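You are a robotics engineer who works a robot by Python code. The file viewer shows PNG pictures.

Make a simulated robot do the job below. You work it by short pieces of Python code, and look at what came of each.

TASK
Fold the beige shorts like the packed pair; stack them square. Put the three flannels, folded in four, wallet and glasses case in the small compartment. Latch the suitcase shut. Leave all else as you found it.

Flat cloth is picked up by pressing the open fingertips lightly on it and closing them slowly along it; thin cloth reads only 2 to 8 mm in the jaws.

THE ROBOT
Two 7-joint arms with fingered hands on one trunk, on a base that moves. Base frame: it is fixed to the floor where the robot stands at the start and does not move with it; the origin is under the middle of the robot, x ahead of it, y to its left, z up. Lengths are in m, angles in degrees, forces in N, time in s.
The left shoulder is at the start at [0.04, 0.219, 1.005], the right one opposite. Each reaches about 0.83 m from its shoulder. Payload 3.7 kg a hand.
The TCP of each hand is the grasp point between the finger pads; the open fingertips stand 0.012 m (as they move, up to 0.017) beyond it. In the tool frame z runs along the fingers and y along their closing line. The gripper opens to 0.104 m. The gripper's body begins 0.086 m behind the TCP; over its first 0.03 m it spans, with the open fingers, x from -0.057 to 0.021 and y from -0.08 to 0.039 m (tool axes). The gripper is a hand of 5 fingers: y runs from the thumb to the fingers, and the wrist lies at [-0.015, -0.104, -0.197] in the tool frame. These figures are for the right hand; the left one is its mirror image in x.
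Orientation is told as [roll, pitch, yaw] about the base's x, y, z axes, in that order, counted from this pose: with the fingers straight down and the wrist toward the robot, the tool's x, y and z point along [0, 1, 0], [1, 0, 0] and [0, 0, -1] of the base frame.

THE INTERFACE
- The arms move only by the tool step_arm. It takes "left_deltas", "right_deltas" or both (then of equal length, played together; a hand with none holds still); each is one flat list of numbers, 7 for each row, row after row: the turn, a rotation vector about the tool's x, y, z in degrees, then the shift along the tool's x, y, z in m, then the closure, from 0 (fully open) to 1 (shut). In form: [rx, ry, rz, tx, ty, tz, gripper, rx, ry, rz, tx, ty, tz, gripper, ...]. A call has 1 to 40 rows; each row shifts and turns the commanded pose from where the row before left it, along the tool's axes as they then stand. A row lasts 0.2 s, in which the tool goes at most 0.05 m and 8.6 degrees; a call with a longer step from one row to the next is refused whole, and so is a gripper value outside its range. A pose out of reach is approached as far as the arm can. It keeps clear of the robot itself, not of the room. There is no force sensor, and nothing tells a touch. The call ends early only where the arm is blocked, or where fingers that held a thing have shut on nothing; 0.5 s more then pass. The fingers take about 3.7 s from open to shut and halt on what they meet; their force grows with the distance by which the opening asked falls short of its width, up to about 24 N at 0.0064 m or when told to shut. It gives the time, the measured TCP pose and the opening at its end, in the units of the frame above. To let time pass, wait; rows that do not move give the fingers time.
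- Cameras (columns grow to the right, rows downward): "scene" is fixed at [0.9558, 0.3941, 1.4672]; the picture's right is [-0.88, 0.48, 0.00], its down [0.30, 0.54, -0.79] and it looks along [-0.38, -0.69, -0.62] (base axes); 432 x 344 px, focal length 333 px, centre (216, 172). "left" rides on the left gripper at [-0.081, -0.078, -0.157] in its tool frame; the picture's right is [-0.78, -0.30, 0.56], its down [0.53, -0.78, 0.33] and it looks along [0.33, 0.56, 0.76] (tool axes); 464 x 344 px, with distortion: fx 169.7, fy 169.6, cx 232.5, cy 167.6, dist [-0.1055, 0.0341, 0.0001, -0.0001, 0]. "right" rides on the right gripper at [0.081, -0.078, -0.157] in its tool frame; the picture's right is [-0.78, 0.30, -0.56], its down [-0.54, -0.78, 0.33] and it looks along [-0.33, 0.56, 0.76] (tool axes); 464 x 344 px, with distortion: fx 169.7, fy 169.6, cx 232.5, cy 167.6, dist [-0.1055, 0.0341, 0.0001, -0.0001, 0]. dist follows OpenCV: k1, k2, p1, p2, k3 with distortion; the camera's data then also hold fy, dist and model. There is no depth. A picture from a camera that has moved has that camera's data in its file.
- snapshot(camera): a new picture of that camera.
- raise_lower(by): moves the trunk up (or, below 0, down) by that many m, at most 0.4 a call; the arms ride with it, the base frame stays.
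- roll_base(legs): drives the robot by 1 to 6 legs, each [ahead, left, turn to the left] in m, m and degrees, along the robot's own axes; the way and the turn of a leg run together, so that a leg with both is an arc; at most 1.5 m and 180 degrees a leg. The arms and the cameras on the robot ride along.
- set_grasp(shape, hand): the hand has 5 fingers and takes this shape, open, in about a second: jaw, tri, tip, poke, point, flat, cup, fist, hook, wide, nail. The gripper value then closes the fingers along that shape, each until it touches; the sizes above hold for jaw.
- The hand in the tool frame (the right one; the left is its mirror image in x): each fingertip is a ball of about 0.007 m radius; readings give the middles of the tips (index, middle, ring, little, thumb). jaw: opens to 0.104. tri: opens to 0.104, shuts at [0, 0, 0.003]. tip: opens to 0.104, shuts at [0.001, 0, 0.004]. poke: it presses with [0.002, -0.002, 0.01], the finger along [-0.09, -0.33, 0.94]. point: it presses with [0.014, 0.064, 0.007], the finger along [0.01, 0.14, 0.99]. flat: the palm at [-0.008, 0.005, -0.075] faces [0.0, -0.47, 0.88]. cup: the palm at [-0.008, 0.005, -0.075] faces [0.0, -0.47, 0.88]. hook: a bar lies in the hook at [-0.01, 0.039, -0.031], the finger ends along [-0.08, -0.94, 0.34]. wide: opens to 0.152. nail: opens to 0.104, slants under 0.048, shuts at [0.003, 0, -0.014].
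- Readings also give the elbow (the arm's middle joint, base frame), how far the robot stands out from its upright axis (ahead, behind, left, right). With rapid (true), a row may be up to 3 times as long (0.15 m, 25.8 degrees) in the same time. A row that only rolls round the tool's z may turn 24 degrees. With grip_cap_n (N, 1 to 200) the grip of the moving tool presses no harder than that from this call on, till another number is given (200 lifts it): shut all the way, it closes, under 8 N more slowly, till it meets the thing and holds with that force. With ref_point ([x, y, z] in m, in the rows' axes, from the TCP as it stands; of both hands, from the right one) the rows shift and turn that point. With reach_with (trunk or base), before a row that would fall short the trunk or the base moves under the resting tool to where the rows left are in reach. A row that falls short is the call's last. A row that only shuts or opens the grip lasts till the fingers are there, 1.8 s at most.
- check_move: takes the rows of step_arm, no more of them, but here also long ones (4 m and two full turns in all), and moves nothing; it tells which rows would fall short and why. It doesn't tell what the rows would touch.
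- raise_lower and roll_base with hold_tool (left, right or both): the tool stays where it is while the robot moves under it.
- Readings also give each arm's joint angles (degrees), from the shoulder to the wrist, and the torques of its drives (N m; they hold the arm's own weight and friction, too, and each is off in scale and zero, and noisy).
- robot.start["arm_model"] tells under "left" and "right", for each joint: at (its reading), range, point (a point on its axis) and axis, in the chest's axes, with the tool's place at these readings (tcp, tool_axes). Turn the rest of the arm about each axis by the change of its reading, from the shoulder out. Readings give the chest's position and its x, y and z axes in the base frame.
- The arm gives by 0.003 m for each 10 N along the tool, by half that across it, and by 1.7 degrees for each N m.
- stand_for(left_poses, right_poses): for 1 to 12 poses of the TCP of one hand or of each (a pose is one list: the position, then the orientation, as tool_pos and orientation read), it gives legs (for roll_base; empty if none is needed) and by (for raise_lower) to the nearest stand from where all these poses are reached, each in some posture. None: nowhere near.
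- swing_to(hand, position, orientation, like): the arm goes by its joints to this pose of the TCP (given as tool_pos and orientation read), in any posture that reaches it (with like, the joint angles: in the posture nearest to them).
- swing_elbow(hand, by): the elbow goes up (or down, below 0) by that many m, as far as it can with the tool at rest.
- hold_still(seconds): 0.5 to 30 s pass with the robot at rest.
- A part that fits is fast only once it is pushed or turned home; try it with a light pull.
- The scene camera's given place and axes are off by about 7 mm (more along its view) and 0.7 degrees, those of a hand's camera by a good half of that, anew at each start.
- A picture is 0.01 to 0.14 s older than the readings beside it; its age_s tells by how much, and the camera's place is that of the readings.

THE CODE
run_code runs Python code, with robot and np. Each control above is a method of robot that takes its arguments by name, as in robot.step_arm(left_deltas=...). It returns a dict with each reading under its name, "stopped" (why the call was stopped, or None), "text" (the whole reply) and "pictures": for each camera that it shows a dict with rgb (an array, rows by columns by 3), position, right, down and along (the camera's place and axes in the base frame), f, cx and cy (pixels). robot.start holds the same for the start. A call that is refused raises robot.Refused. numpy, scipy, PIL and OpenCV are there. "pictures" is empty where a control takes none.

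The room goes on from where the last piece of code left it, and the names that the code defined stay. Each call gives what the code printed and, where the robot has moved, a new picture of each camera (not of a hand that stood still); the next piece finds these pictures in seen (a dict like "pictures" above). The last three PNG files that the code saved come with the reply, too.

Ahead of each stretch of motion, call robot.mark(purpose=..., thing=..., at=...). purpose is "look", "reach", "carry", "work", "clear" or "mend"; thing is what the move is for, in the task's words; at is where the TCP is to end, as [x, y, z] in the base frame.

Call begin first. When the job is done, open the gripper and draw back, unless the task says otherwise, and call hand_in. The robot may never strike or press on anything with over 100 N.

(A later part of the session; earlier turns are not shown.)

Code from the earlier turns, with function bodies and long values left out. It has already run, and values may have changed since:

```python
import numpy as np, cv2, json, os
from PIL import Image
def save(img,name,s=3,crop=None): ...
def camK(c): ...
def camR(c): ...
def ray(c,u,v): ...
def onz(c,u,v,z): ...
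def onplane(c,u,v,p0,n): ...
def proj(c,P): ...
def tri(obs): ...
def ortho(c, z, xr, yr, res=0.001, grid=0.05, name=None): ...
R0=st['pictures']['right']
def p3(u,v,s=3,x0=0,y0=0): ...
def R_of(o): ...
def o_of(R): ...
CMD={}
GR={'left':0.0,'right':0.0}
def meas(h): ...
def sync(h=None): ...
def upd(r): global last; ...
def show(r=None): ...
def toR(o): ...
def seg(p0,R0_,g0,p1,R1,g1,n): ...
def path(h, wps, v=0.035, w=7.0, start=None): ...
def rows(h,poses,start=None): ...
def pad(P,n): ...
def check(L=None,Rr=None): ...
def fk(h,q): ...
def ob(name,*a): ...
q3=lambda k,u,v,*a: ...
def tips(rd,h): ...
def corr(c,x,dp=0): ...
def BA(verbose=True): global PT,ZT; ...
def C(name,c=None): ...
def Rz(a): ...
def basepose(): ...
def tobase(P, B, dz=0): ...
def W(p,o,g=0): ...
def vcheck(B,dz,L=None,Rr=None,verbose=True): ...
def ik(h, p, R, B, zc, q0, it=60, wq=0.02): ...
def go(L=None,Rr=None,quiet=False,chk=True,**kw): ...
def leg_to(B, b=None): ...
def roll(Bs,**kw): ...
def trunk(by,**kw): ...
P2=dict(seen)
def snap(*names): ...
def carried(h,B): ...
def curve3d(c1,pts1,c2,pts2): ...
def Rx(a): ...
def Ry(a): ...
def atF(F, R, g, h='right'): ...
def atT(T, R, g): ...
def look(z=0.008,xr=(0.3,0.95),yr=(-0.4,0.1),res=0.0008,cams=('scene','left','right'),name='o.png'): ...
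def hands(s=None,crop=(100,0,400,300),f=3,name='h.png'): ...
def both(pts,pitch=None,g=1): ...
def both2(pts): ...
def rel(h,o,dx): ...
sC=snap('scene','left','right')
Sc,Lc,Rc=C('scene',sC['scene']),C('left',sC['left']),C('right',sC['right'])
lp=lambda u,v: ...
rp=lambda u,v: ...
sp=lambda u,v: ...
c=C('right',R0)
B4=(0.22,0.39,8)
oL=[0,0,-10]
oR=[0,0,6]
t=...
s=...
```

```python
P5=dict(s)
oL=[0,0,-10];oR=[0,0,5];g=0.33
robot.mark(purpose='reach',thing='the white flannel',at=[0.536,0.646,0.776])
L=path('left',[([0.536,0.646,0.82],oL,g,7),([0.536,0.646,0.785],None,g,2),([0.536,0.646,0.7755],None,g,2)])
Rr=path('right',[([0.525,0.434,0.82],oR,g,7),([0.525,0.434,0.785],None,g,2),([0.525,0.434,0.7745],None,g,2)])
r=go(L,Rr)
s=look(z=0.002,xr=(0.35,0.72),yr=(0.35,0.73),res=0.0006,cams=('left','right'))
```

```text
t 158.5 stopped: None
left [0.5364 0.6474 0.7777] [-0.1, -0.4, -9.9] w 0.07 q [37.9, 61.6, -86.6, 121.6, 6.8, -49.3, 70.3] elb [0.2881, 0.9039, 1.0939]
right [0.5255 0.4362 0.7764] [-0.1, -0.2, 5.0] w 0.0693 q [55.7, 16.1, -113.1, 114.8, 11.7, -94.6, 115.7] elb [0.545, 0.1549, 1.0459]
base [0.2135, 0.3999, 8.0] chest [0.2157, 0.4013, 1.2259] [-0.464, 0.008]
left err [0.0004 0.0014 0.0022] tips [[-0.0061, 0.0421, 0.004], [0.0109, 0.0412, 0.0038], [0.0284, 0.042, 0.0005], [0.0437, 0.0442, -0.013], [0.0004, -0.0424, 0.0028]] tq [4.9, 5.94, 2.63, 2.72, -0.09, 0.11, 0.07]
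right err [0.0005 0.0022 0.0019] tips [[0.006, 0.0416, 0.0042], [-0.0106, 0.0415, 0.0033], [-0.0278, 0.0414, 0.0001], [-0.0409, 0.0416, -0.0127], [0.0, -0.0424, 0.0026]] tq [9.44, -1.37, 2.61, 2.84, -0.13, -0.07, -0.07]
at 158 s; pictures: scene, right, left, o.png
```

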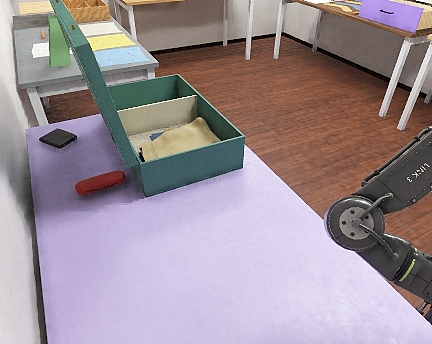

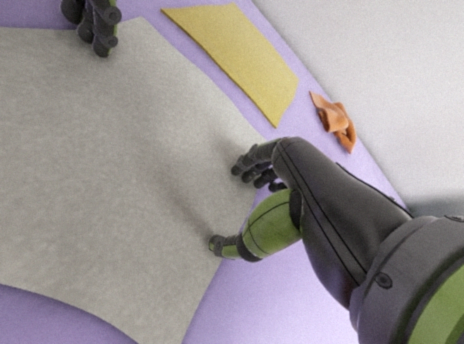

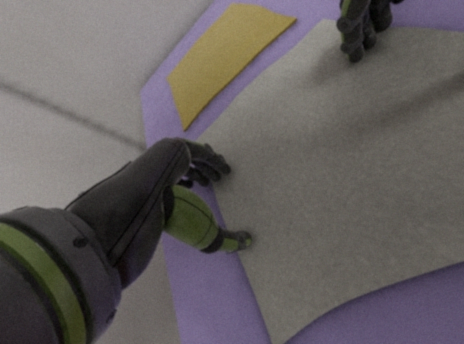

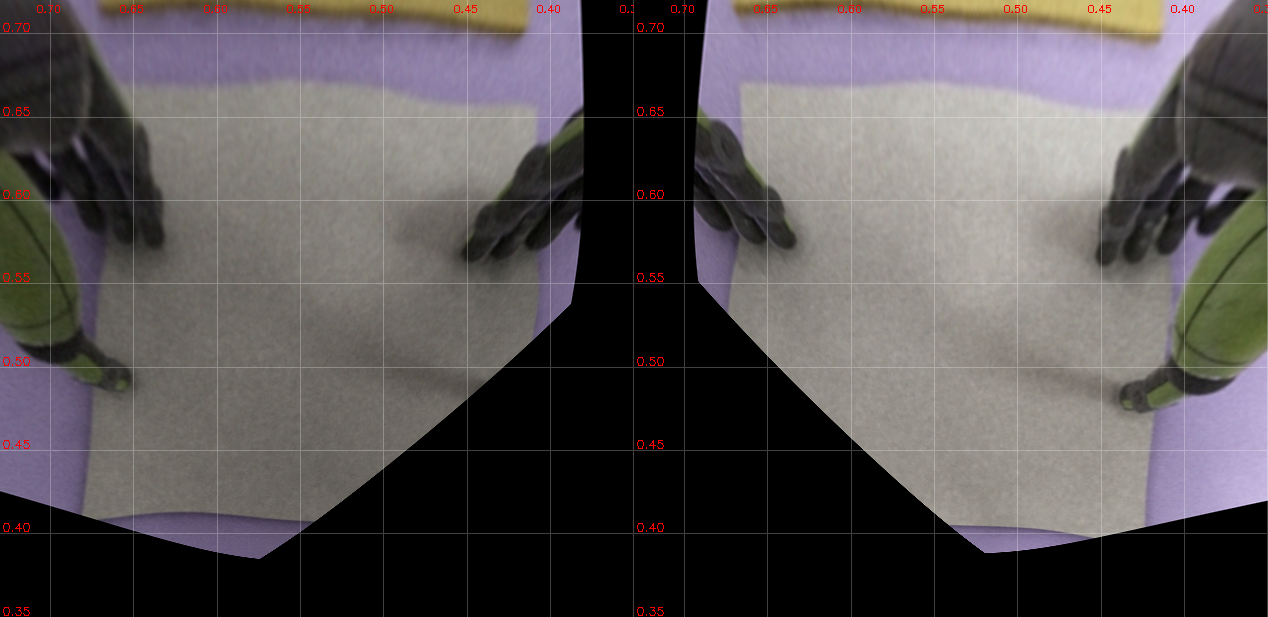

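```python
robot.mark(purpose='work',thing='the white flannel',at=[0.60,0.60,0.93])
r=go(path('left',[(None,None,1,4),(None,None,1,1)]),path('right',[(None,None,1,4),(None,None,1,1)]))
s=look(z=0.002,xr=(0.35,0.72),yr=(0.35,0.73),res=0.0006,cams=('left','right'))
if min(r['left_gripper_width'],r['right_gripper_width'])>0.003:
    r=go(path('left',[([0.538,0.646,0.80],None,1,2),([0.56,0.635,0.89],None,1,4),([0.66,0.56,0.925],None,1,4)]),path('right',[([0.527,0.434,0.80],None,1,2),([0.549,0.423,0.89],None,1,4),([0.649,0.348,0.925],None,1,4)]))
    s=snap('left','right');hands(s,(0,0,464,344),2)
```

```text
t 161.2 stopped: None
left [0.5372 0.6465 0.778 ] [-0.2, -0.5, -10.0] w 0.0106 q [37.9, 61.6, -86.5, 121.6, 6.8, -49.2, 70.3] elb [0.2881, 0.9039, 1.0939]
right [0.5251 0.4361 0.7754] [-0.2, 0.0, 5.1] w 0.0139 q [55.7, 16.1, -113.1, 114.7, 11.8, -94.6, 115.6] elb [0.545, 0.155, 1.0449]
base [0.2135, 0.3999, 8.0] chest [0.2162, 0.4011, 1.2258] [-0.464, 0.008]
left err [0.0012 0.0005 0.0025] tips [[-0.0065, 0.013, 0.004], [0.0111, 0.0099, 0.0025], [0.0271, 0.0068, 0.0002], [0.0425, 0.0074, -0.0118], [-0.0029, -0.0041, -0.0011]] tq [5.21, 5.84, 1.97, 2.1, -0.03, -0.4, 0.0]
right err [0.0001 0.0021 0.0009] tips [[0.0065, 0.0134, 0.0038], [-0.011, 0.0139, 0.0015], [-0.0282, 0.0121, 0.0008], [-0.0428, 0.0136, -0.0122], [0.0014, -0.0024, 0.0005]] tq [10.3, -0.2, 3.08, 3.4, -0.3, -0.35, -0.06]
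t 164.4 stopped: None
left [0.6601 0.5608 0.9244] [-0.1, 0.0, -10.0] w 0.005 q [63.5, 42.2, -79.4, 117.7, 37.9, -71.6, 59.7] elb [0.416, 0.8511, 1.119]
right [0.6493 0.3492 0.9247] [-0.2, -0.2, 5.1] w 0.005 q [75.4, 40.7, -96.7, 127.0, 33.9, -86.0, 94.4] elb [0.5559, 0.0341, 1.16]
base [0.2135, 0.3999, 8.0] chest [0.2182, 0.4005, 1.2258] [-0.464, 0.008]
left err [ 0.0001  0.0008 -0.0006] tips [[-0.0049, 0.0124, 0.0045], [0.0111, 0.0051, 0.0026], [0.0283, 0.0029, 0.0], [0.0428, 0.0043, -0.0121], [-0.0039, -0.0019, 0.0]] tq [12.03, 1.61, 5.8, 2.34, -0.68, 0.36, 0.15]
right err [ 0.0003  0.0012 -0.0003] tips [[0.0078, 0.0112, 0.0033], [-0.0104, 0.0115, 0.0046], [-0.0282, 0.0057, 0.0016], [-0.0429, 0.0073, -0.0127], [0.0037, -0.004, 0.0013]] tq [12.57, 0.52, 4.99, 2.07, -0.83, -0.01, 0.04]
at 165 s; pictures: scene, right, left, o.png, h.png
```

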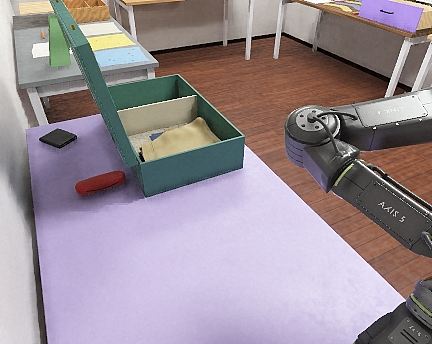

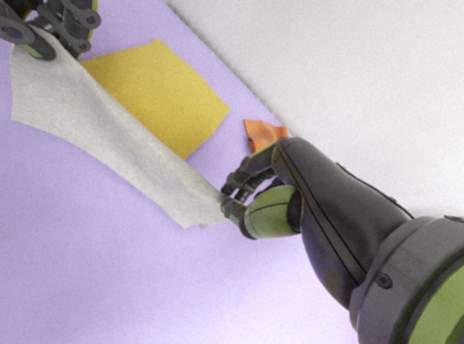

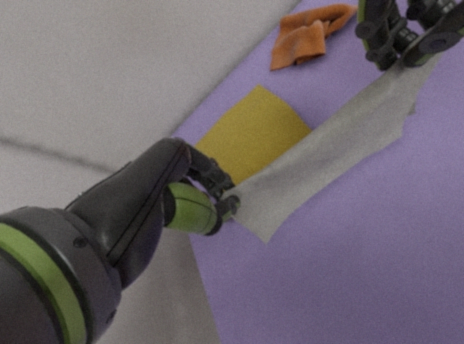

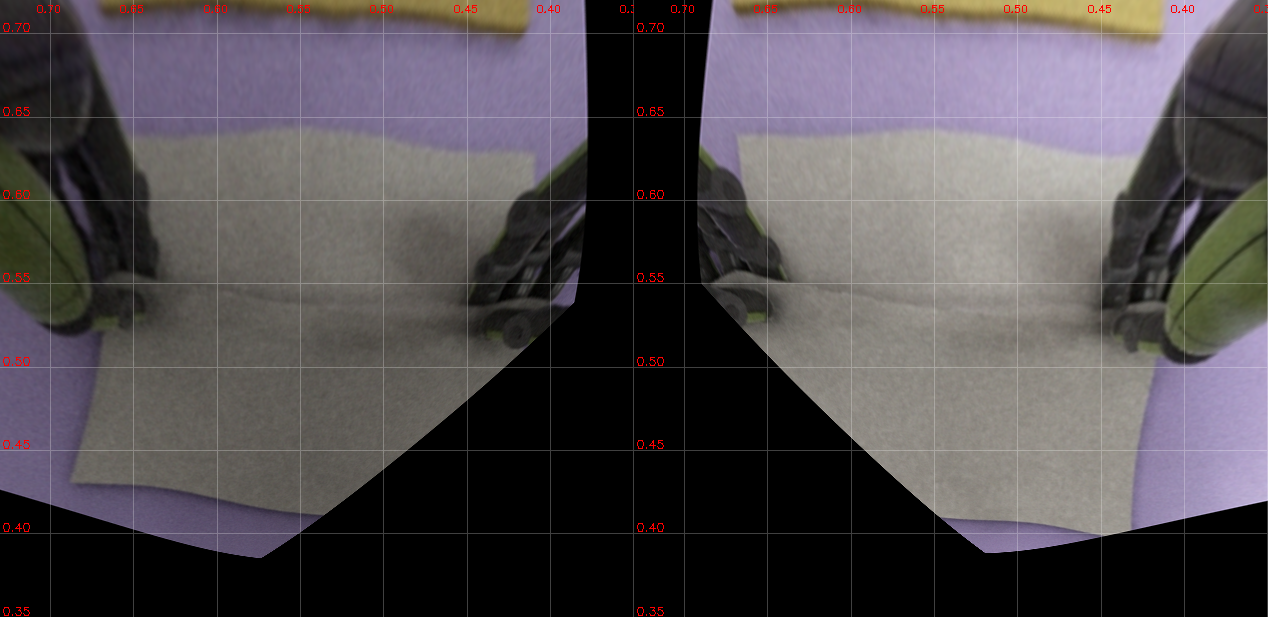

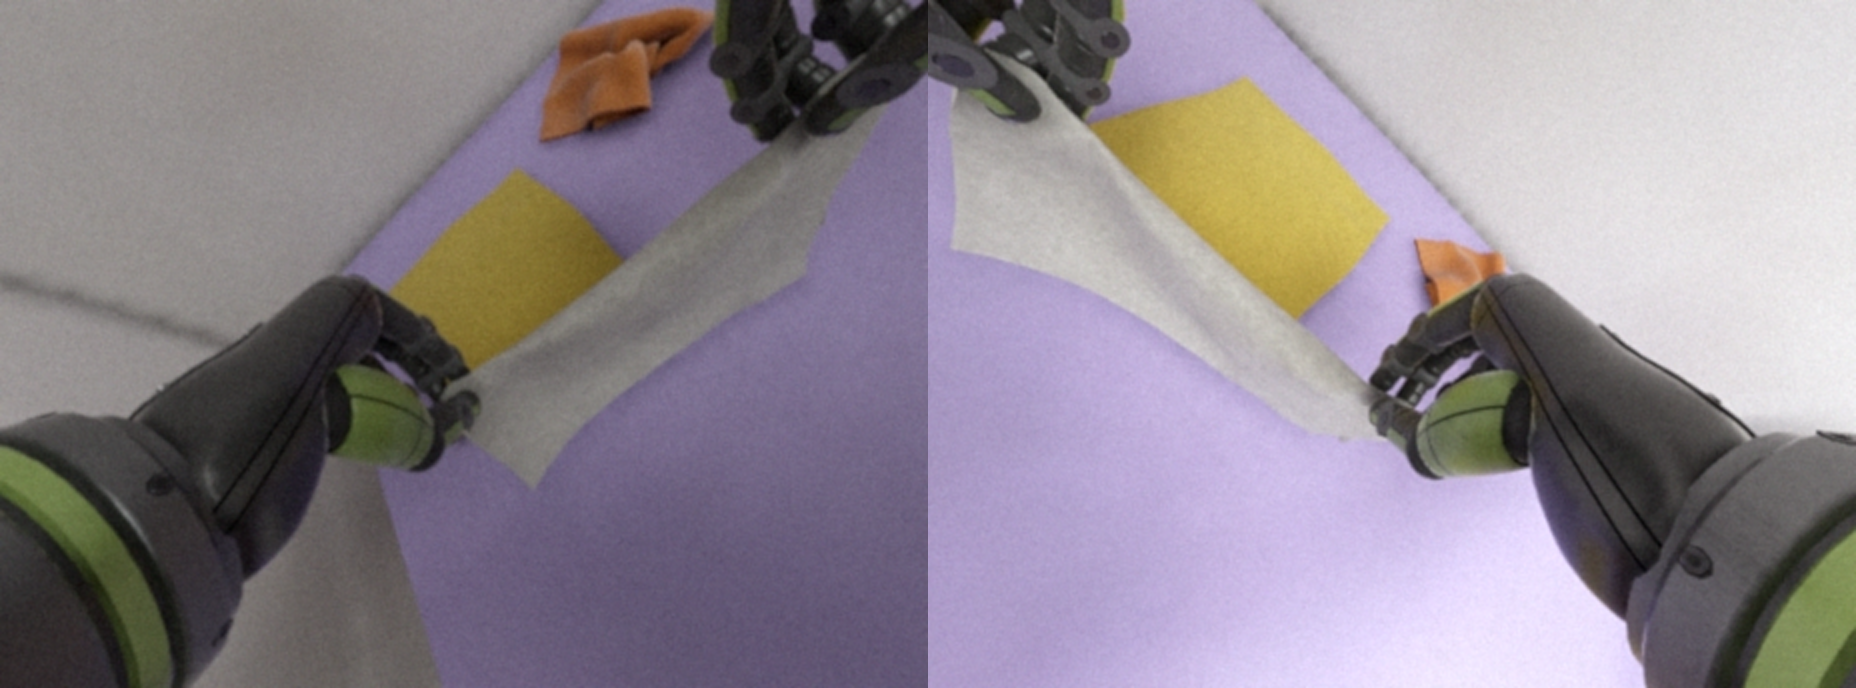

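```python
print(CMD,GR)
s=snap('scene','left','right')
save(s['scene']['rgb'],'s.png',3)
hands(s)
```

```text
{'left': (array([0.66 , 0.56 , 0.925]), array([[ 0.1736,  0.9848,  0.    ],
       [ 0.9848, -0.1736,  0.    ],
       [ 0.    ,  0.    , -1.    ]])), 'right': (array([0.649, 0.348, 0.925]), array([[-0.0872,  0.9962,  0.    ],
       [ 0.9962,  0.0872,  0.    ],
       [ 0.    ,  0.    , -1.    ]]))} {'left': 1.0, 'right': 1.0}
at 167 s; pictures: s.png, h.png
```

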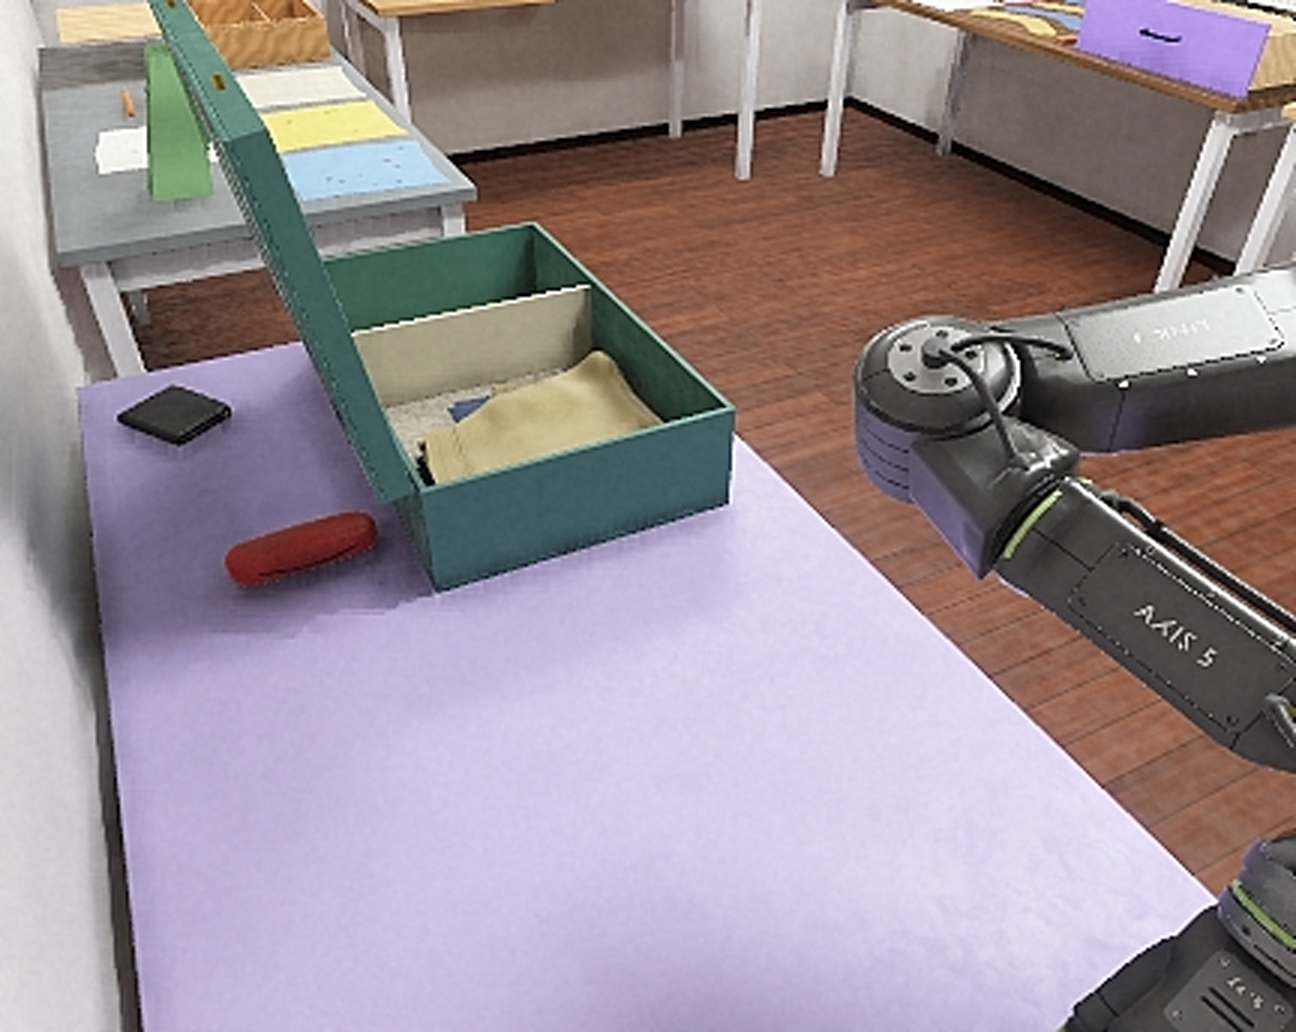

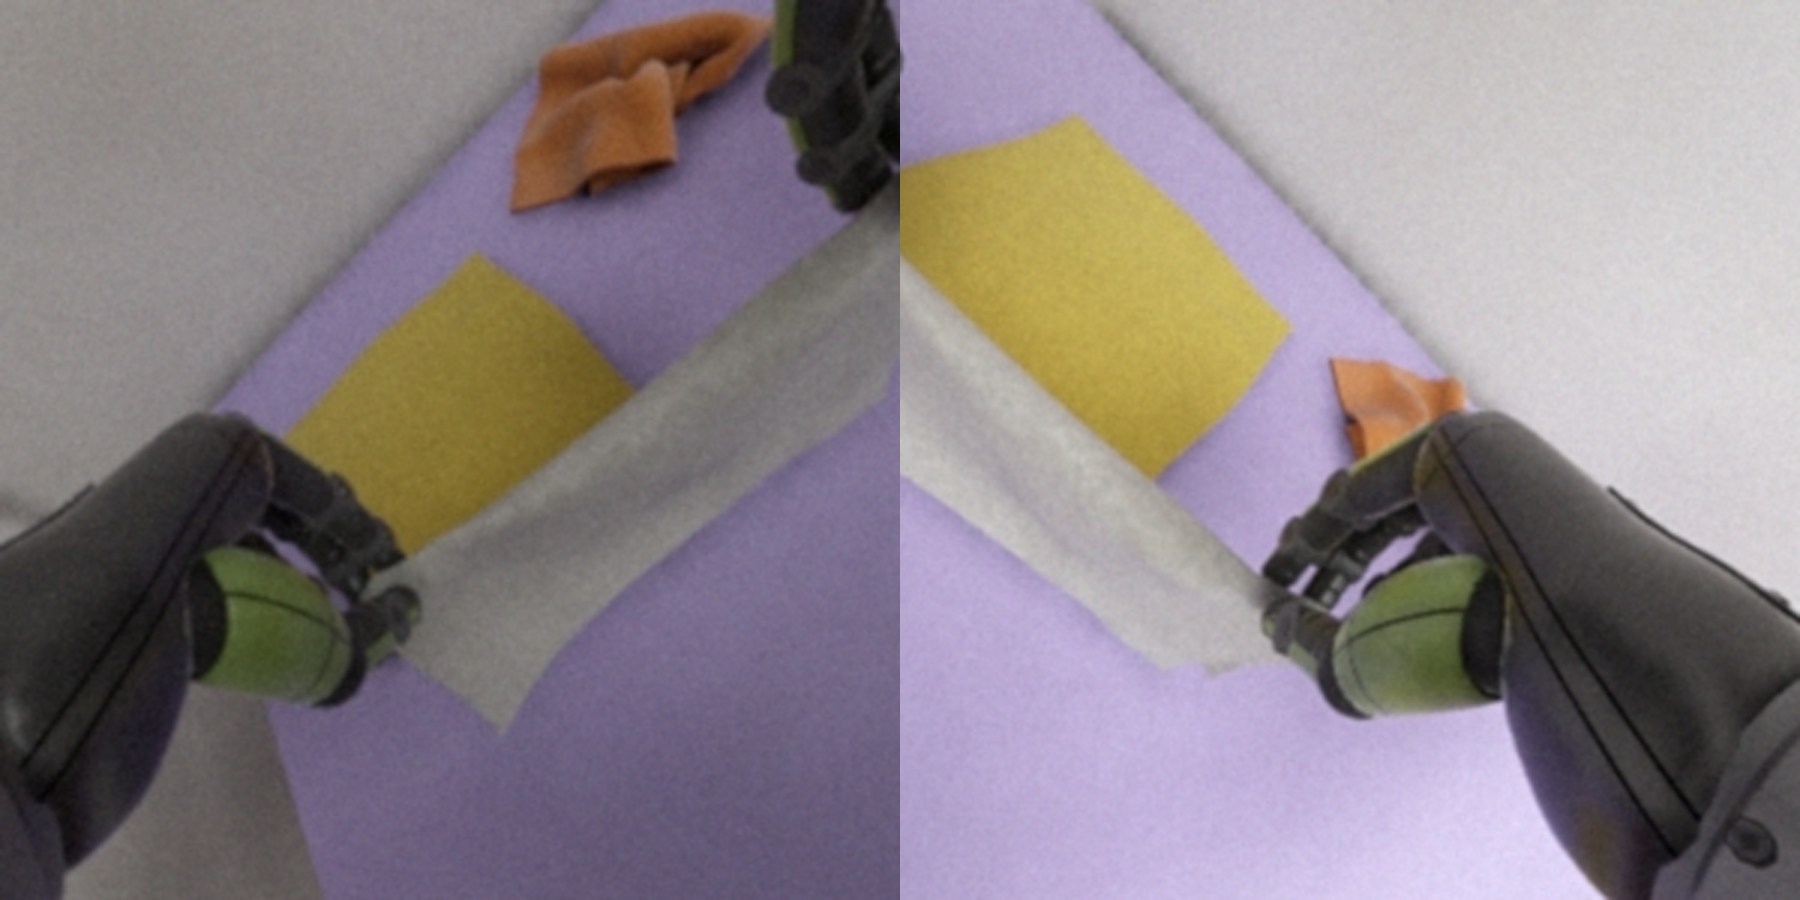

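```python
robot.mark(purpose='work',thing='white flannel (first fold)',at=[0.50,0.33,0.79])
d=np.array([0.011,0.212,0])
def oo(o,p): return [o[0],p,o[2]]
wl=[((0.72,0.37,0.935),0,6),((0.715,0.335,0.905),0,2),((0.68,0.33,0.862),-5,2),((0.63,0.33,0.815),-12,3),((0.58,0.33,0.796),-18,2),((0.50,0.33,0.789),-20,3)]
L=path('left',[(p,oo(oL,pt),1,n) for p,pt,n in wl])
Rr=path('right',[(np.array(p)-d,oo(oR,pt),1,n) for p,pt,n in wl])
go(L,Rr)
s=look(z=0.003,xr=(0.4,0.85),yr=(0.0,0.45),res=0.0008)
hands(s)
```

```text
t 171.8 stopped: None
left [0.5006 0.3311 0.7895] [0.1, -19.8, -9.9] w 0.0 q [39.5, 4.5, -113.2, 107.0, -22.1, -94.2, 97.4] elb [0.4158, 0.657, 0.977]
right [0.4887 0.1192 0.7903] [-0.1, -19.7, 4.8] w 0.004 q [29.3, 78.2, -116.7, 128.2, -56.4, -72.8, 128.5] elb [0.362, -0.1102, 1.1511]
base [0.2135, 0.3999, 8.0] chest [0.2159, 0.3975, 1.2265] [-0.464, 0.008]
left err [0.0006 0.0011 0.0005] tips [[-0.0039, 0.0113, 0.0052], [0.0096, 0.0024, 0.0028], [0.0272, 0.0002, 0.0005], [0.0423, 0.0022, -0.0126], [-0.0052, -0.0037, 0.0011]] tq [7.81, -4.28, 3.19, 4.42, -0.95, 0.01, 0.08]
right err [-0.0003  0.0012  0.0013] tips [[0.0084, 0.0129, 0.0047], [-0.0104, 0.0115, 0.0046], [-0.0279, 0.0051, 0.0015], [-0.0433, 0.0074, -0.0123], [0.0031, -0.0032, 0.0016]] tq [2.7, 7.83, 0.87, 3.89, -0.81, -0.53, -0.04]
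at 172 s; pictures: scene, right, left, o.png, h.png
```

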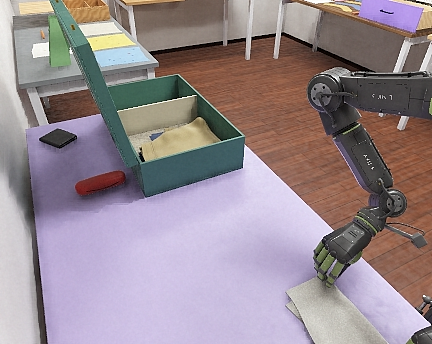

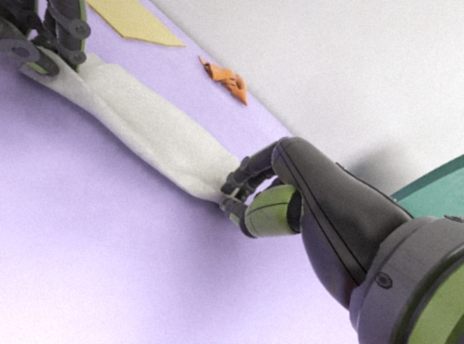

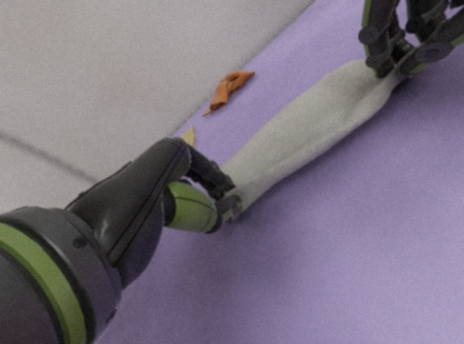

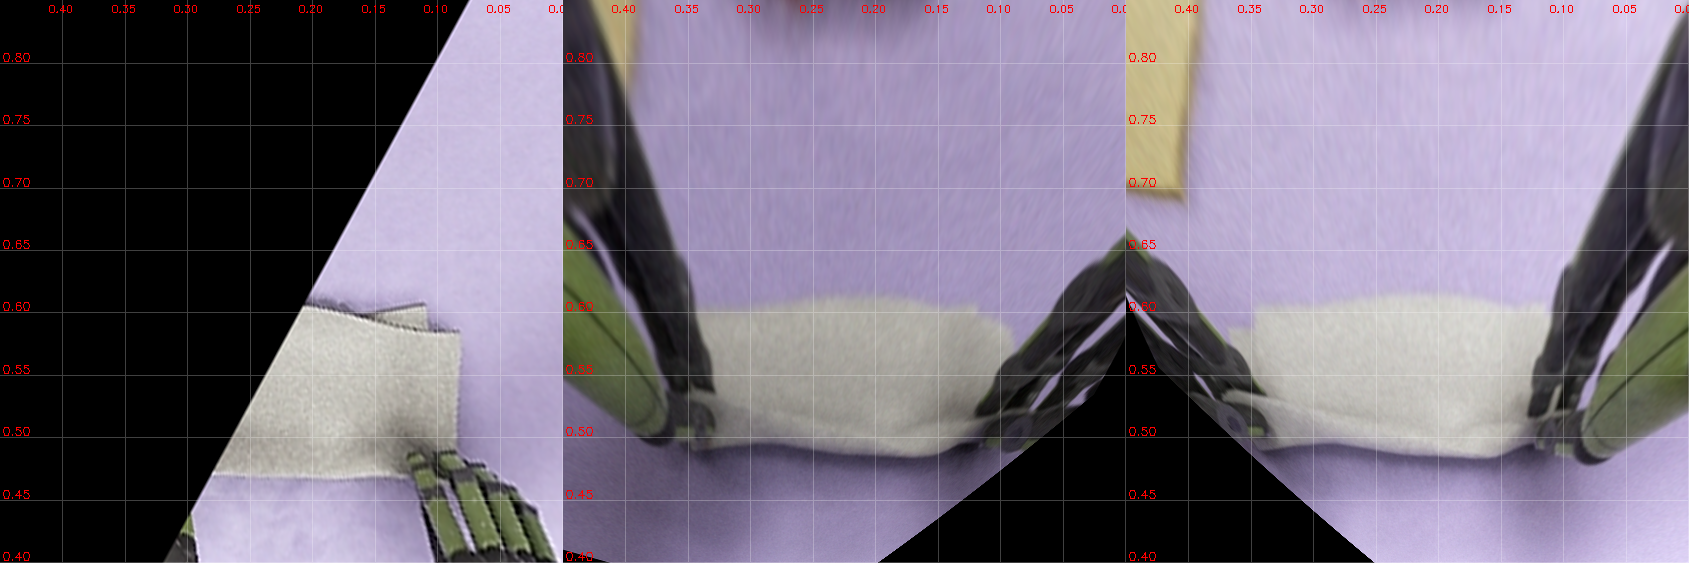

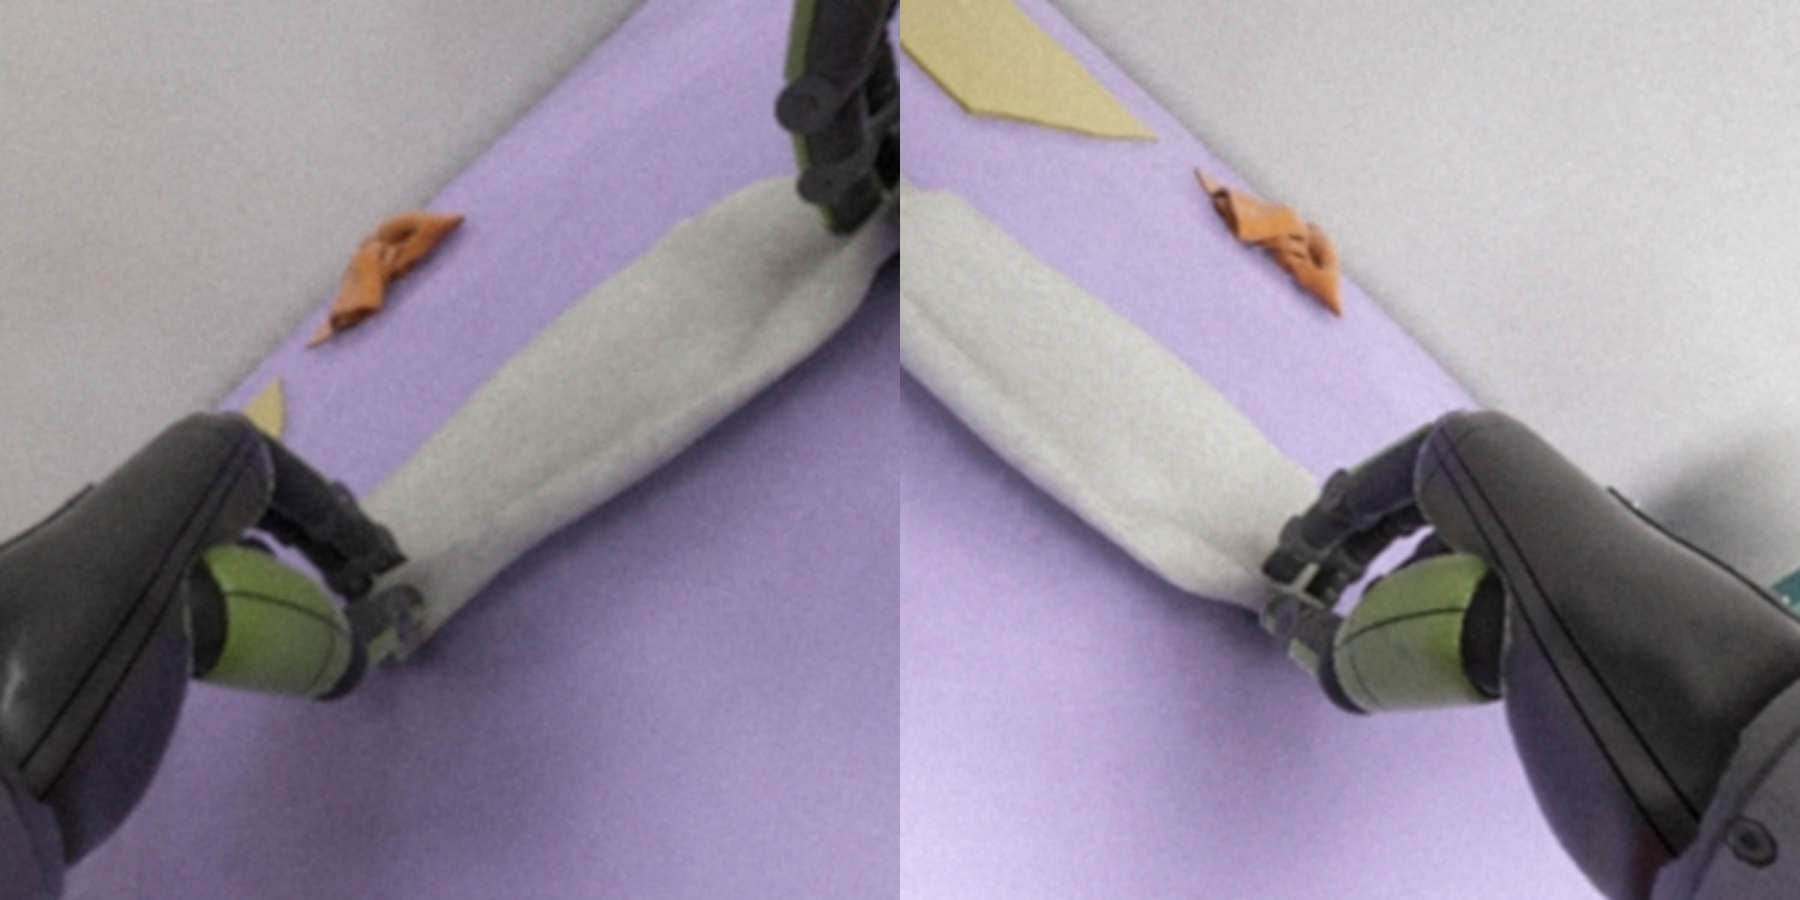

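```python
robot.mark(purpose='clear',thing='white flannel',at=[0.50,0.33,0.84])
pL=CMD['left'][0];pR=CMD['right'][0]
L=path('left',[(pL+[-0.004,0,0.002],None,0.72,1),(pL+[-0.006,0,0.006],None,0.7,2),(pL+[-0.006,0,0.05],oo(oL,-12),0.6,2),(pL+[0.02,0.02,0.11],oo(oL,0),0.4,2)])
Rr=path('right',[(pR+[-0.004,0,0.002],None,0.72,1),(pR+[-0.006,0,0.006],None,0.7,2),(pR+[-0.006,0,0.05],oo(oR,-12),0.6,2),(pR+[0.02,0.02,0.11],oo(oR,0),0.4,2)])
go(L,Rr)
s=look(z=0.003,xr=(0.4,0.85),yr=(0.0,0.45),res=0.0008)
hands(s)
```

```text
Traceback (most recent call last):
  File "code64", line 5, in <module>
    go(L,Rr)
    ~~^^^^^^
  File "code12", line 10, in go
    if 'every row is in reach' not in t: raise RuntimeError('CHECK: '+t[:700])
                                         ^^^^^^^^^^^^^^^^^^^^^^^^^^^^^^^^^^^^^
RuntimeError: CHECK: right hand would fall short: row 6, 7 (row 6: joint 4 at its end (1 is at the shoulder); short by 0.022 m and 4.0 degrees; the last pose is in reach with the trunk moved by -0.35 m; with reach_with the robot looks for a place from which the rows are in reach)
left fingertips at the last pose, as now bent (base frame): [[0.532, 0.346, 0.894], [0.525, 0.361, 0.897], [0.525, 0.379, 0.9], [0.53, 0.393, 0.912], [0.517, 0.347, 0.899]]
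right fingertips at the last pose, as now bent (base frame): [[0.521, 0.149, 0.895], [0.521, 0.13, 0.896], [0.516, 0.112, 0.899], [0.52, 0.097, 0.912], [0.506, 0.142, 0.899]]
at 172 s; pictures: scene
```

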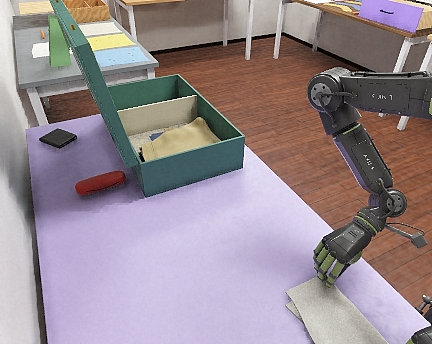

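```python
robot.mark(purpose='clear',thing='white flannel',at=[0.62,0.40,0.90])
pL=CMD['left'][0];pR=CMD['right'][0]
def rel(p,o): return [(p+[-0.004,0,0.002],None,0.72,1),(p+[-0.006,0,0.006],None,0.7,2),(p+[-0.004,0,0.045],oo(o,-15),0.6,2),(p+[0.05,0.02,0.085],oo(o,-8),0.5,2),(p+[0.12,0.06,0.11],oo(o,0),0.33,3)]
L=path('left',rel(pL,oL)); Rr=path('right',rel(pR,oR))
go(L,Rr)
s=look(z=0.003,xr=(0.4,0.85),yr=(0.0,0.45),res=0.0008)
hands(s)
```

```text
Traceback (most recent call last):
  File "code65", line 5, in <module>
    go(L,Rr)
    ~~^^^^^^
  File "code12", line 10, in go
    if 'every row is in reach' not in t: raise RuntimeError('CHECK: '+t[:700])
                                         ^^^^^^^^^^^^^^^^^^^^^^^^^^^^^^^^^^^^^
RuntimeError: CHECK: right hand would fall short: row 7 (row 7: joint 4 at its end (1 is at the shoulder); short by 0.021 m and 2.0 degrees; another posture of the arm reaches the last pose; with reach_with the robot looks for a place from which the rows are in reach)
left fingertips at the last pose, as now bent (base frame): [[0.632, 0.386, 0.894], [0.625, 0.401, 0.897], [0.625, 0.419, 0.9], [0.63, 0.433, 0.912], [0.617, 0.387, 0.899]]
right fingertips at the last pose, as now bent (base frame): [[0.621, 0.189, 0.895], [0.621, 0.17, 0.896], [0.616, 0.152, 0.899], [0.62, 0.137, 0.912], [0.606, 0.182, 0.899]]
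at 172 s; pictures: scene
```

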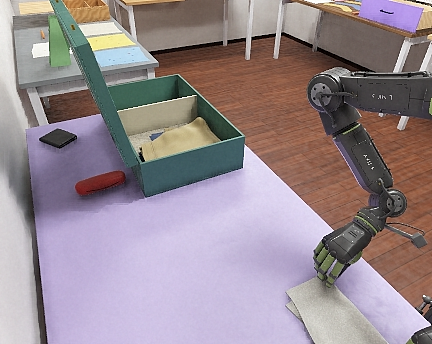

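```python
def rel(p,o): return [(p+[-0.004,0,0.002],None,0.72,1),(p+[-0.006,0,0.006],None,0.7,2),(p+[0.0,0,0.035],oo(o,-17),0.65,2),(p+[0.06,0.01,0.052],oo(o,-8),0.5,2),(p+[0.13,0.05,0.075],oo(o,0),0.4,2),(p+[0.19,0.09,0.11],oo(o,0),0.33,2)]
L=path('left',rel(pL,oL)); Rr=path('right',rel(pR,oR))
go(L,Rr)
s=look(z=0.003,xr=(0.4,0.85),yr=(0.0,0.45),res=0.0008)
hands(s)
```

```text
t 175.3 stopped: None
left [0.6908 0.4218 0.8985] [-0.3, -0.3, -10.1] w 0.0719 q [60.2, 16.2, -79.8, 100.9, 29.0, -78.4, 63.9] elb [0.4818, 0.73, 1.0748]
right [0.6799 0.2097 0.8992] [0.3, 0.0, 4.9] w 0.0683 q [68.7, 66.8, -93.3, 125.6, 32.1, -64.1, 77.9] elb [0.4579, -0.0728, 1.173]
base [0.2135, 0.3999, 8.0] chest [0.2184, 0.3987, 1.2252] [-0.464, 0.008]
left err [ 0.0008  0.0018 -0.0005] tips [[-0.0057, 0.0414, 0.0038], [0.0109, 0.0416, 0.0044], [0.0284, 0.0421, 0.0005], [0.0421, 0.0428, -0.0121], [0.0005, -0.0428, 0.0024]] tq [13.57, -0.68, 5.6, 3.26, -0.79, 0.35, 0.11]
right err [0.0009 0.0017 0.0002] tips [[0.0062, 0.0415, 0.004], [-0.0112, 0.0422, 0.0039], [-0.0287, 0.0417, 0.0004], [-0.0416, 0.0432, -0.0115], [0.0003, -0.0428, 0.0026]] tq [9.66, 3.44, 5.29, 2.14, -0.74, 0.29, 0.04]
at 175 s; pictures: scene, right, left, o.png, h.png
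```

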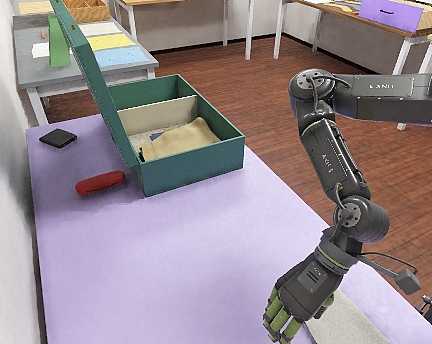

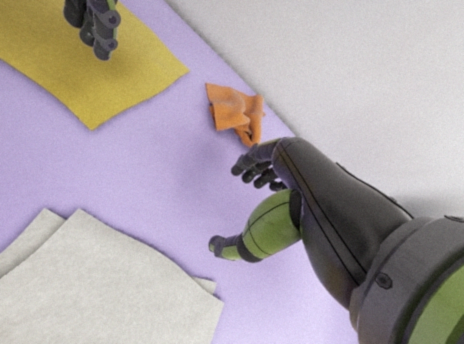

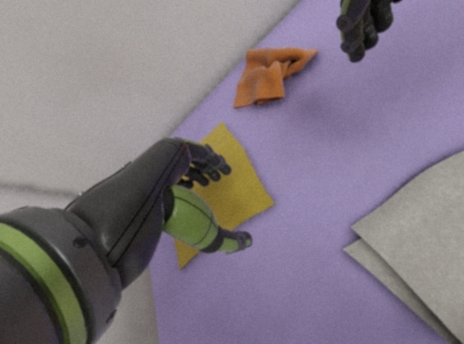

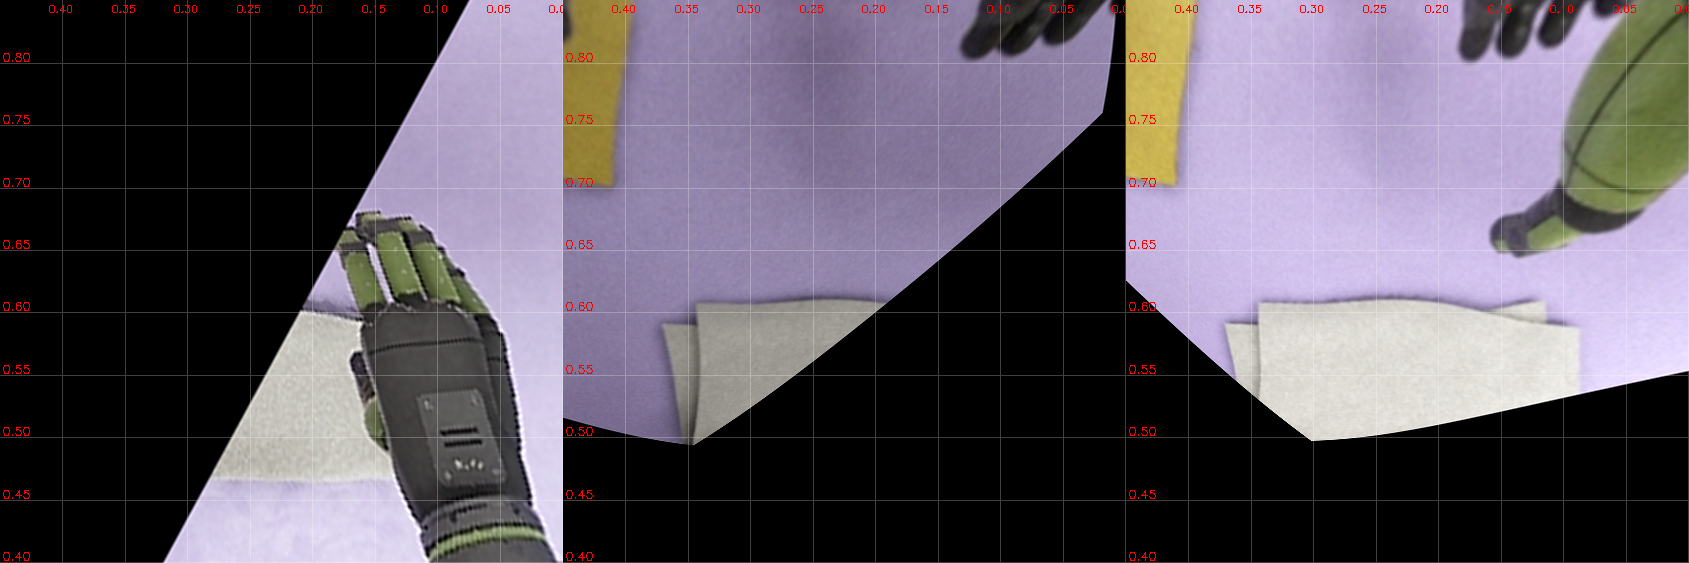

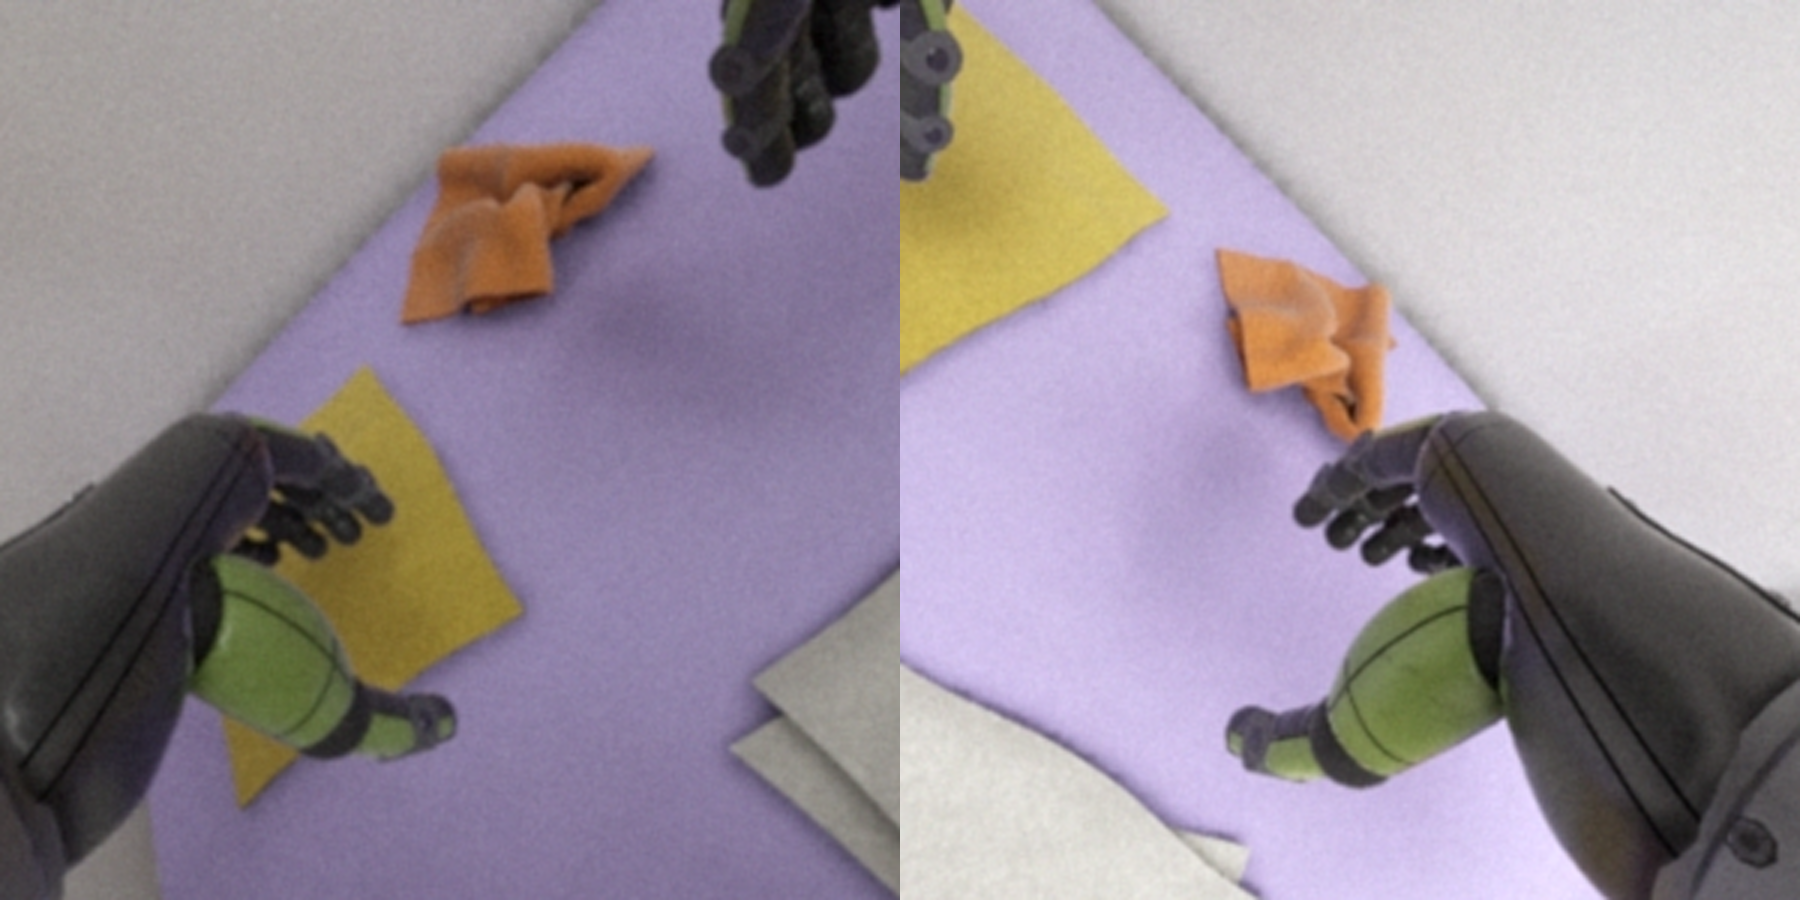

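```python
P6=snap('left','right')
Image.fromarray(np.hstack([ortho(C(k,P6[k]),ZT+0.002,(0.65,1.05),(0.33,0.73),0.0005) for k in ('left','right')])).save('o.png')
Image.fromarray(np.hstack([ortho(C(k,P6[k]),ZT+0.012,(0.82,1.12),(0.08,0.38),0.0004) for k in ('left','right')])).save('o2.png')
Image.fromarray(np.hstack([cv2.resize(P6['left']['rgb'][35:120,225:325],None,fx=9,fy=9,interpolation=cv2.INTER_CUBIC),cv2.resize(P6['right']['rgb'][72:157,185:285],None,fx=9,fy=9,interpolation=cv2.INTER_CUBIC)])).save('h.png')
```

```text
at 175 s; pictures: o.png, o2.png, h.png
```

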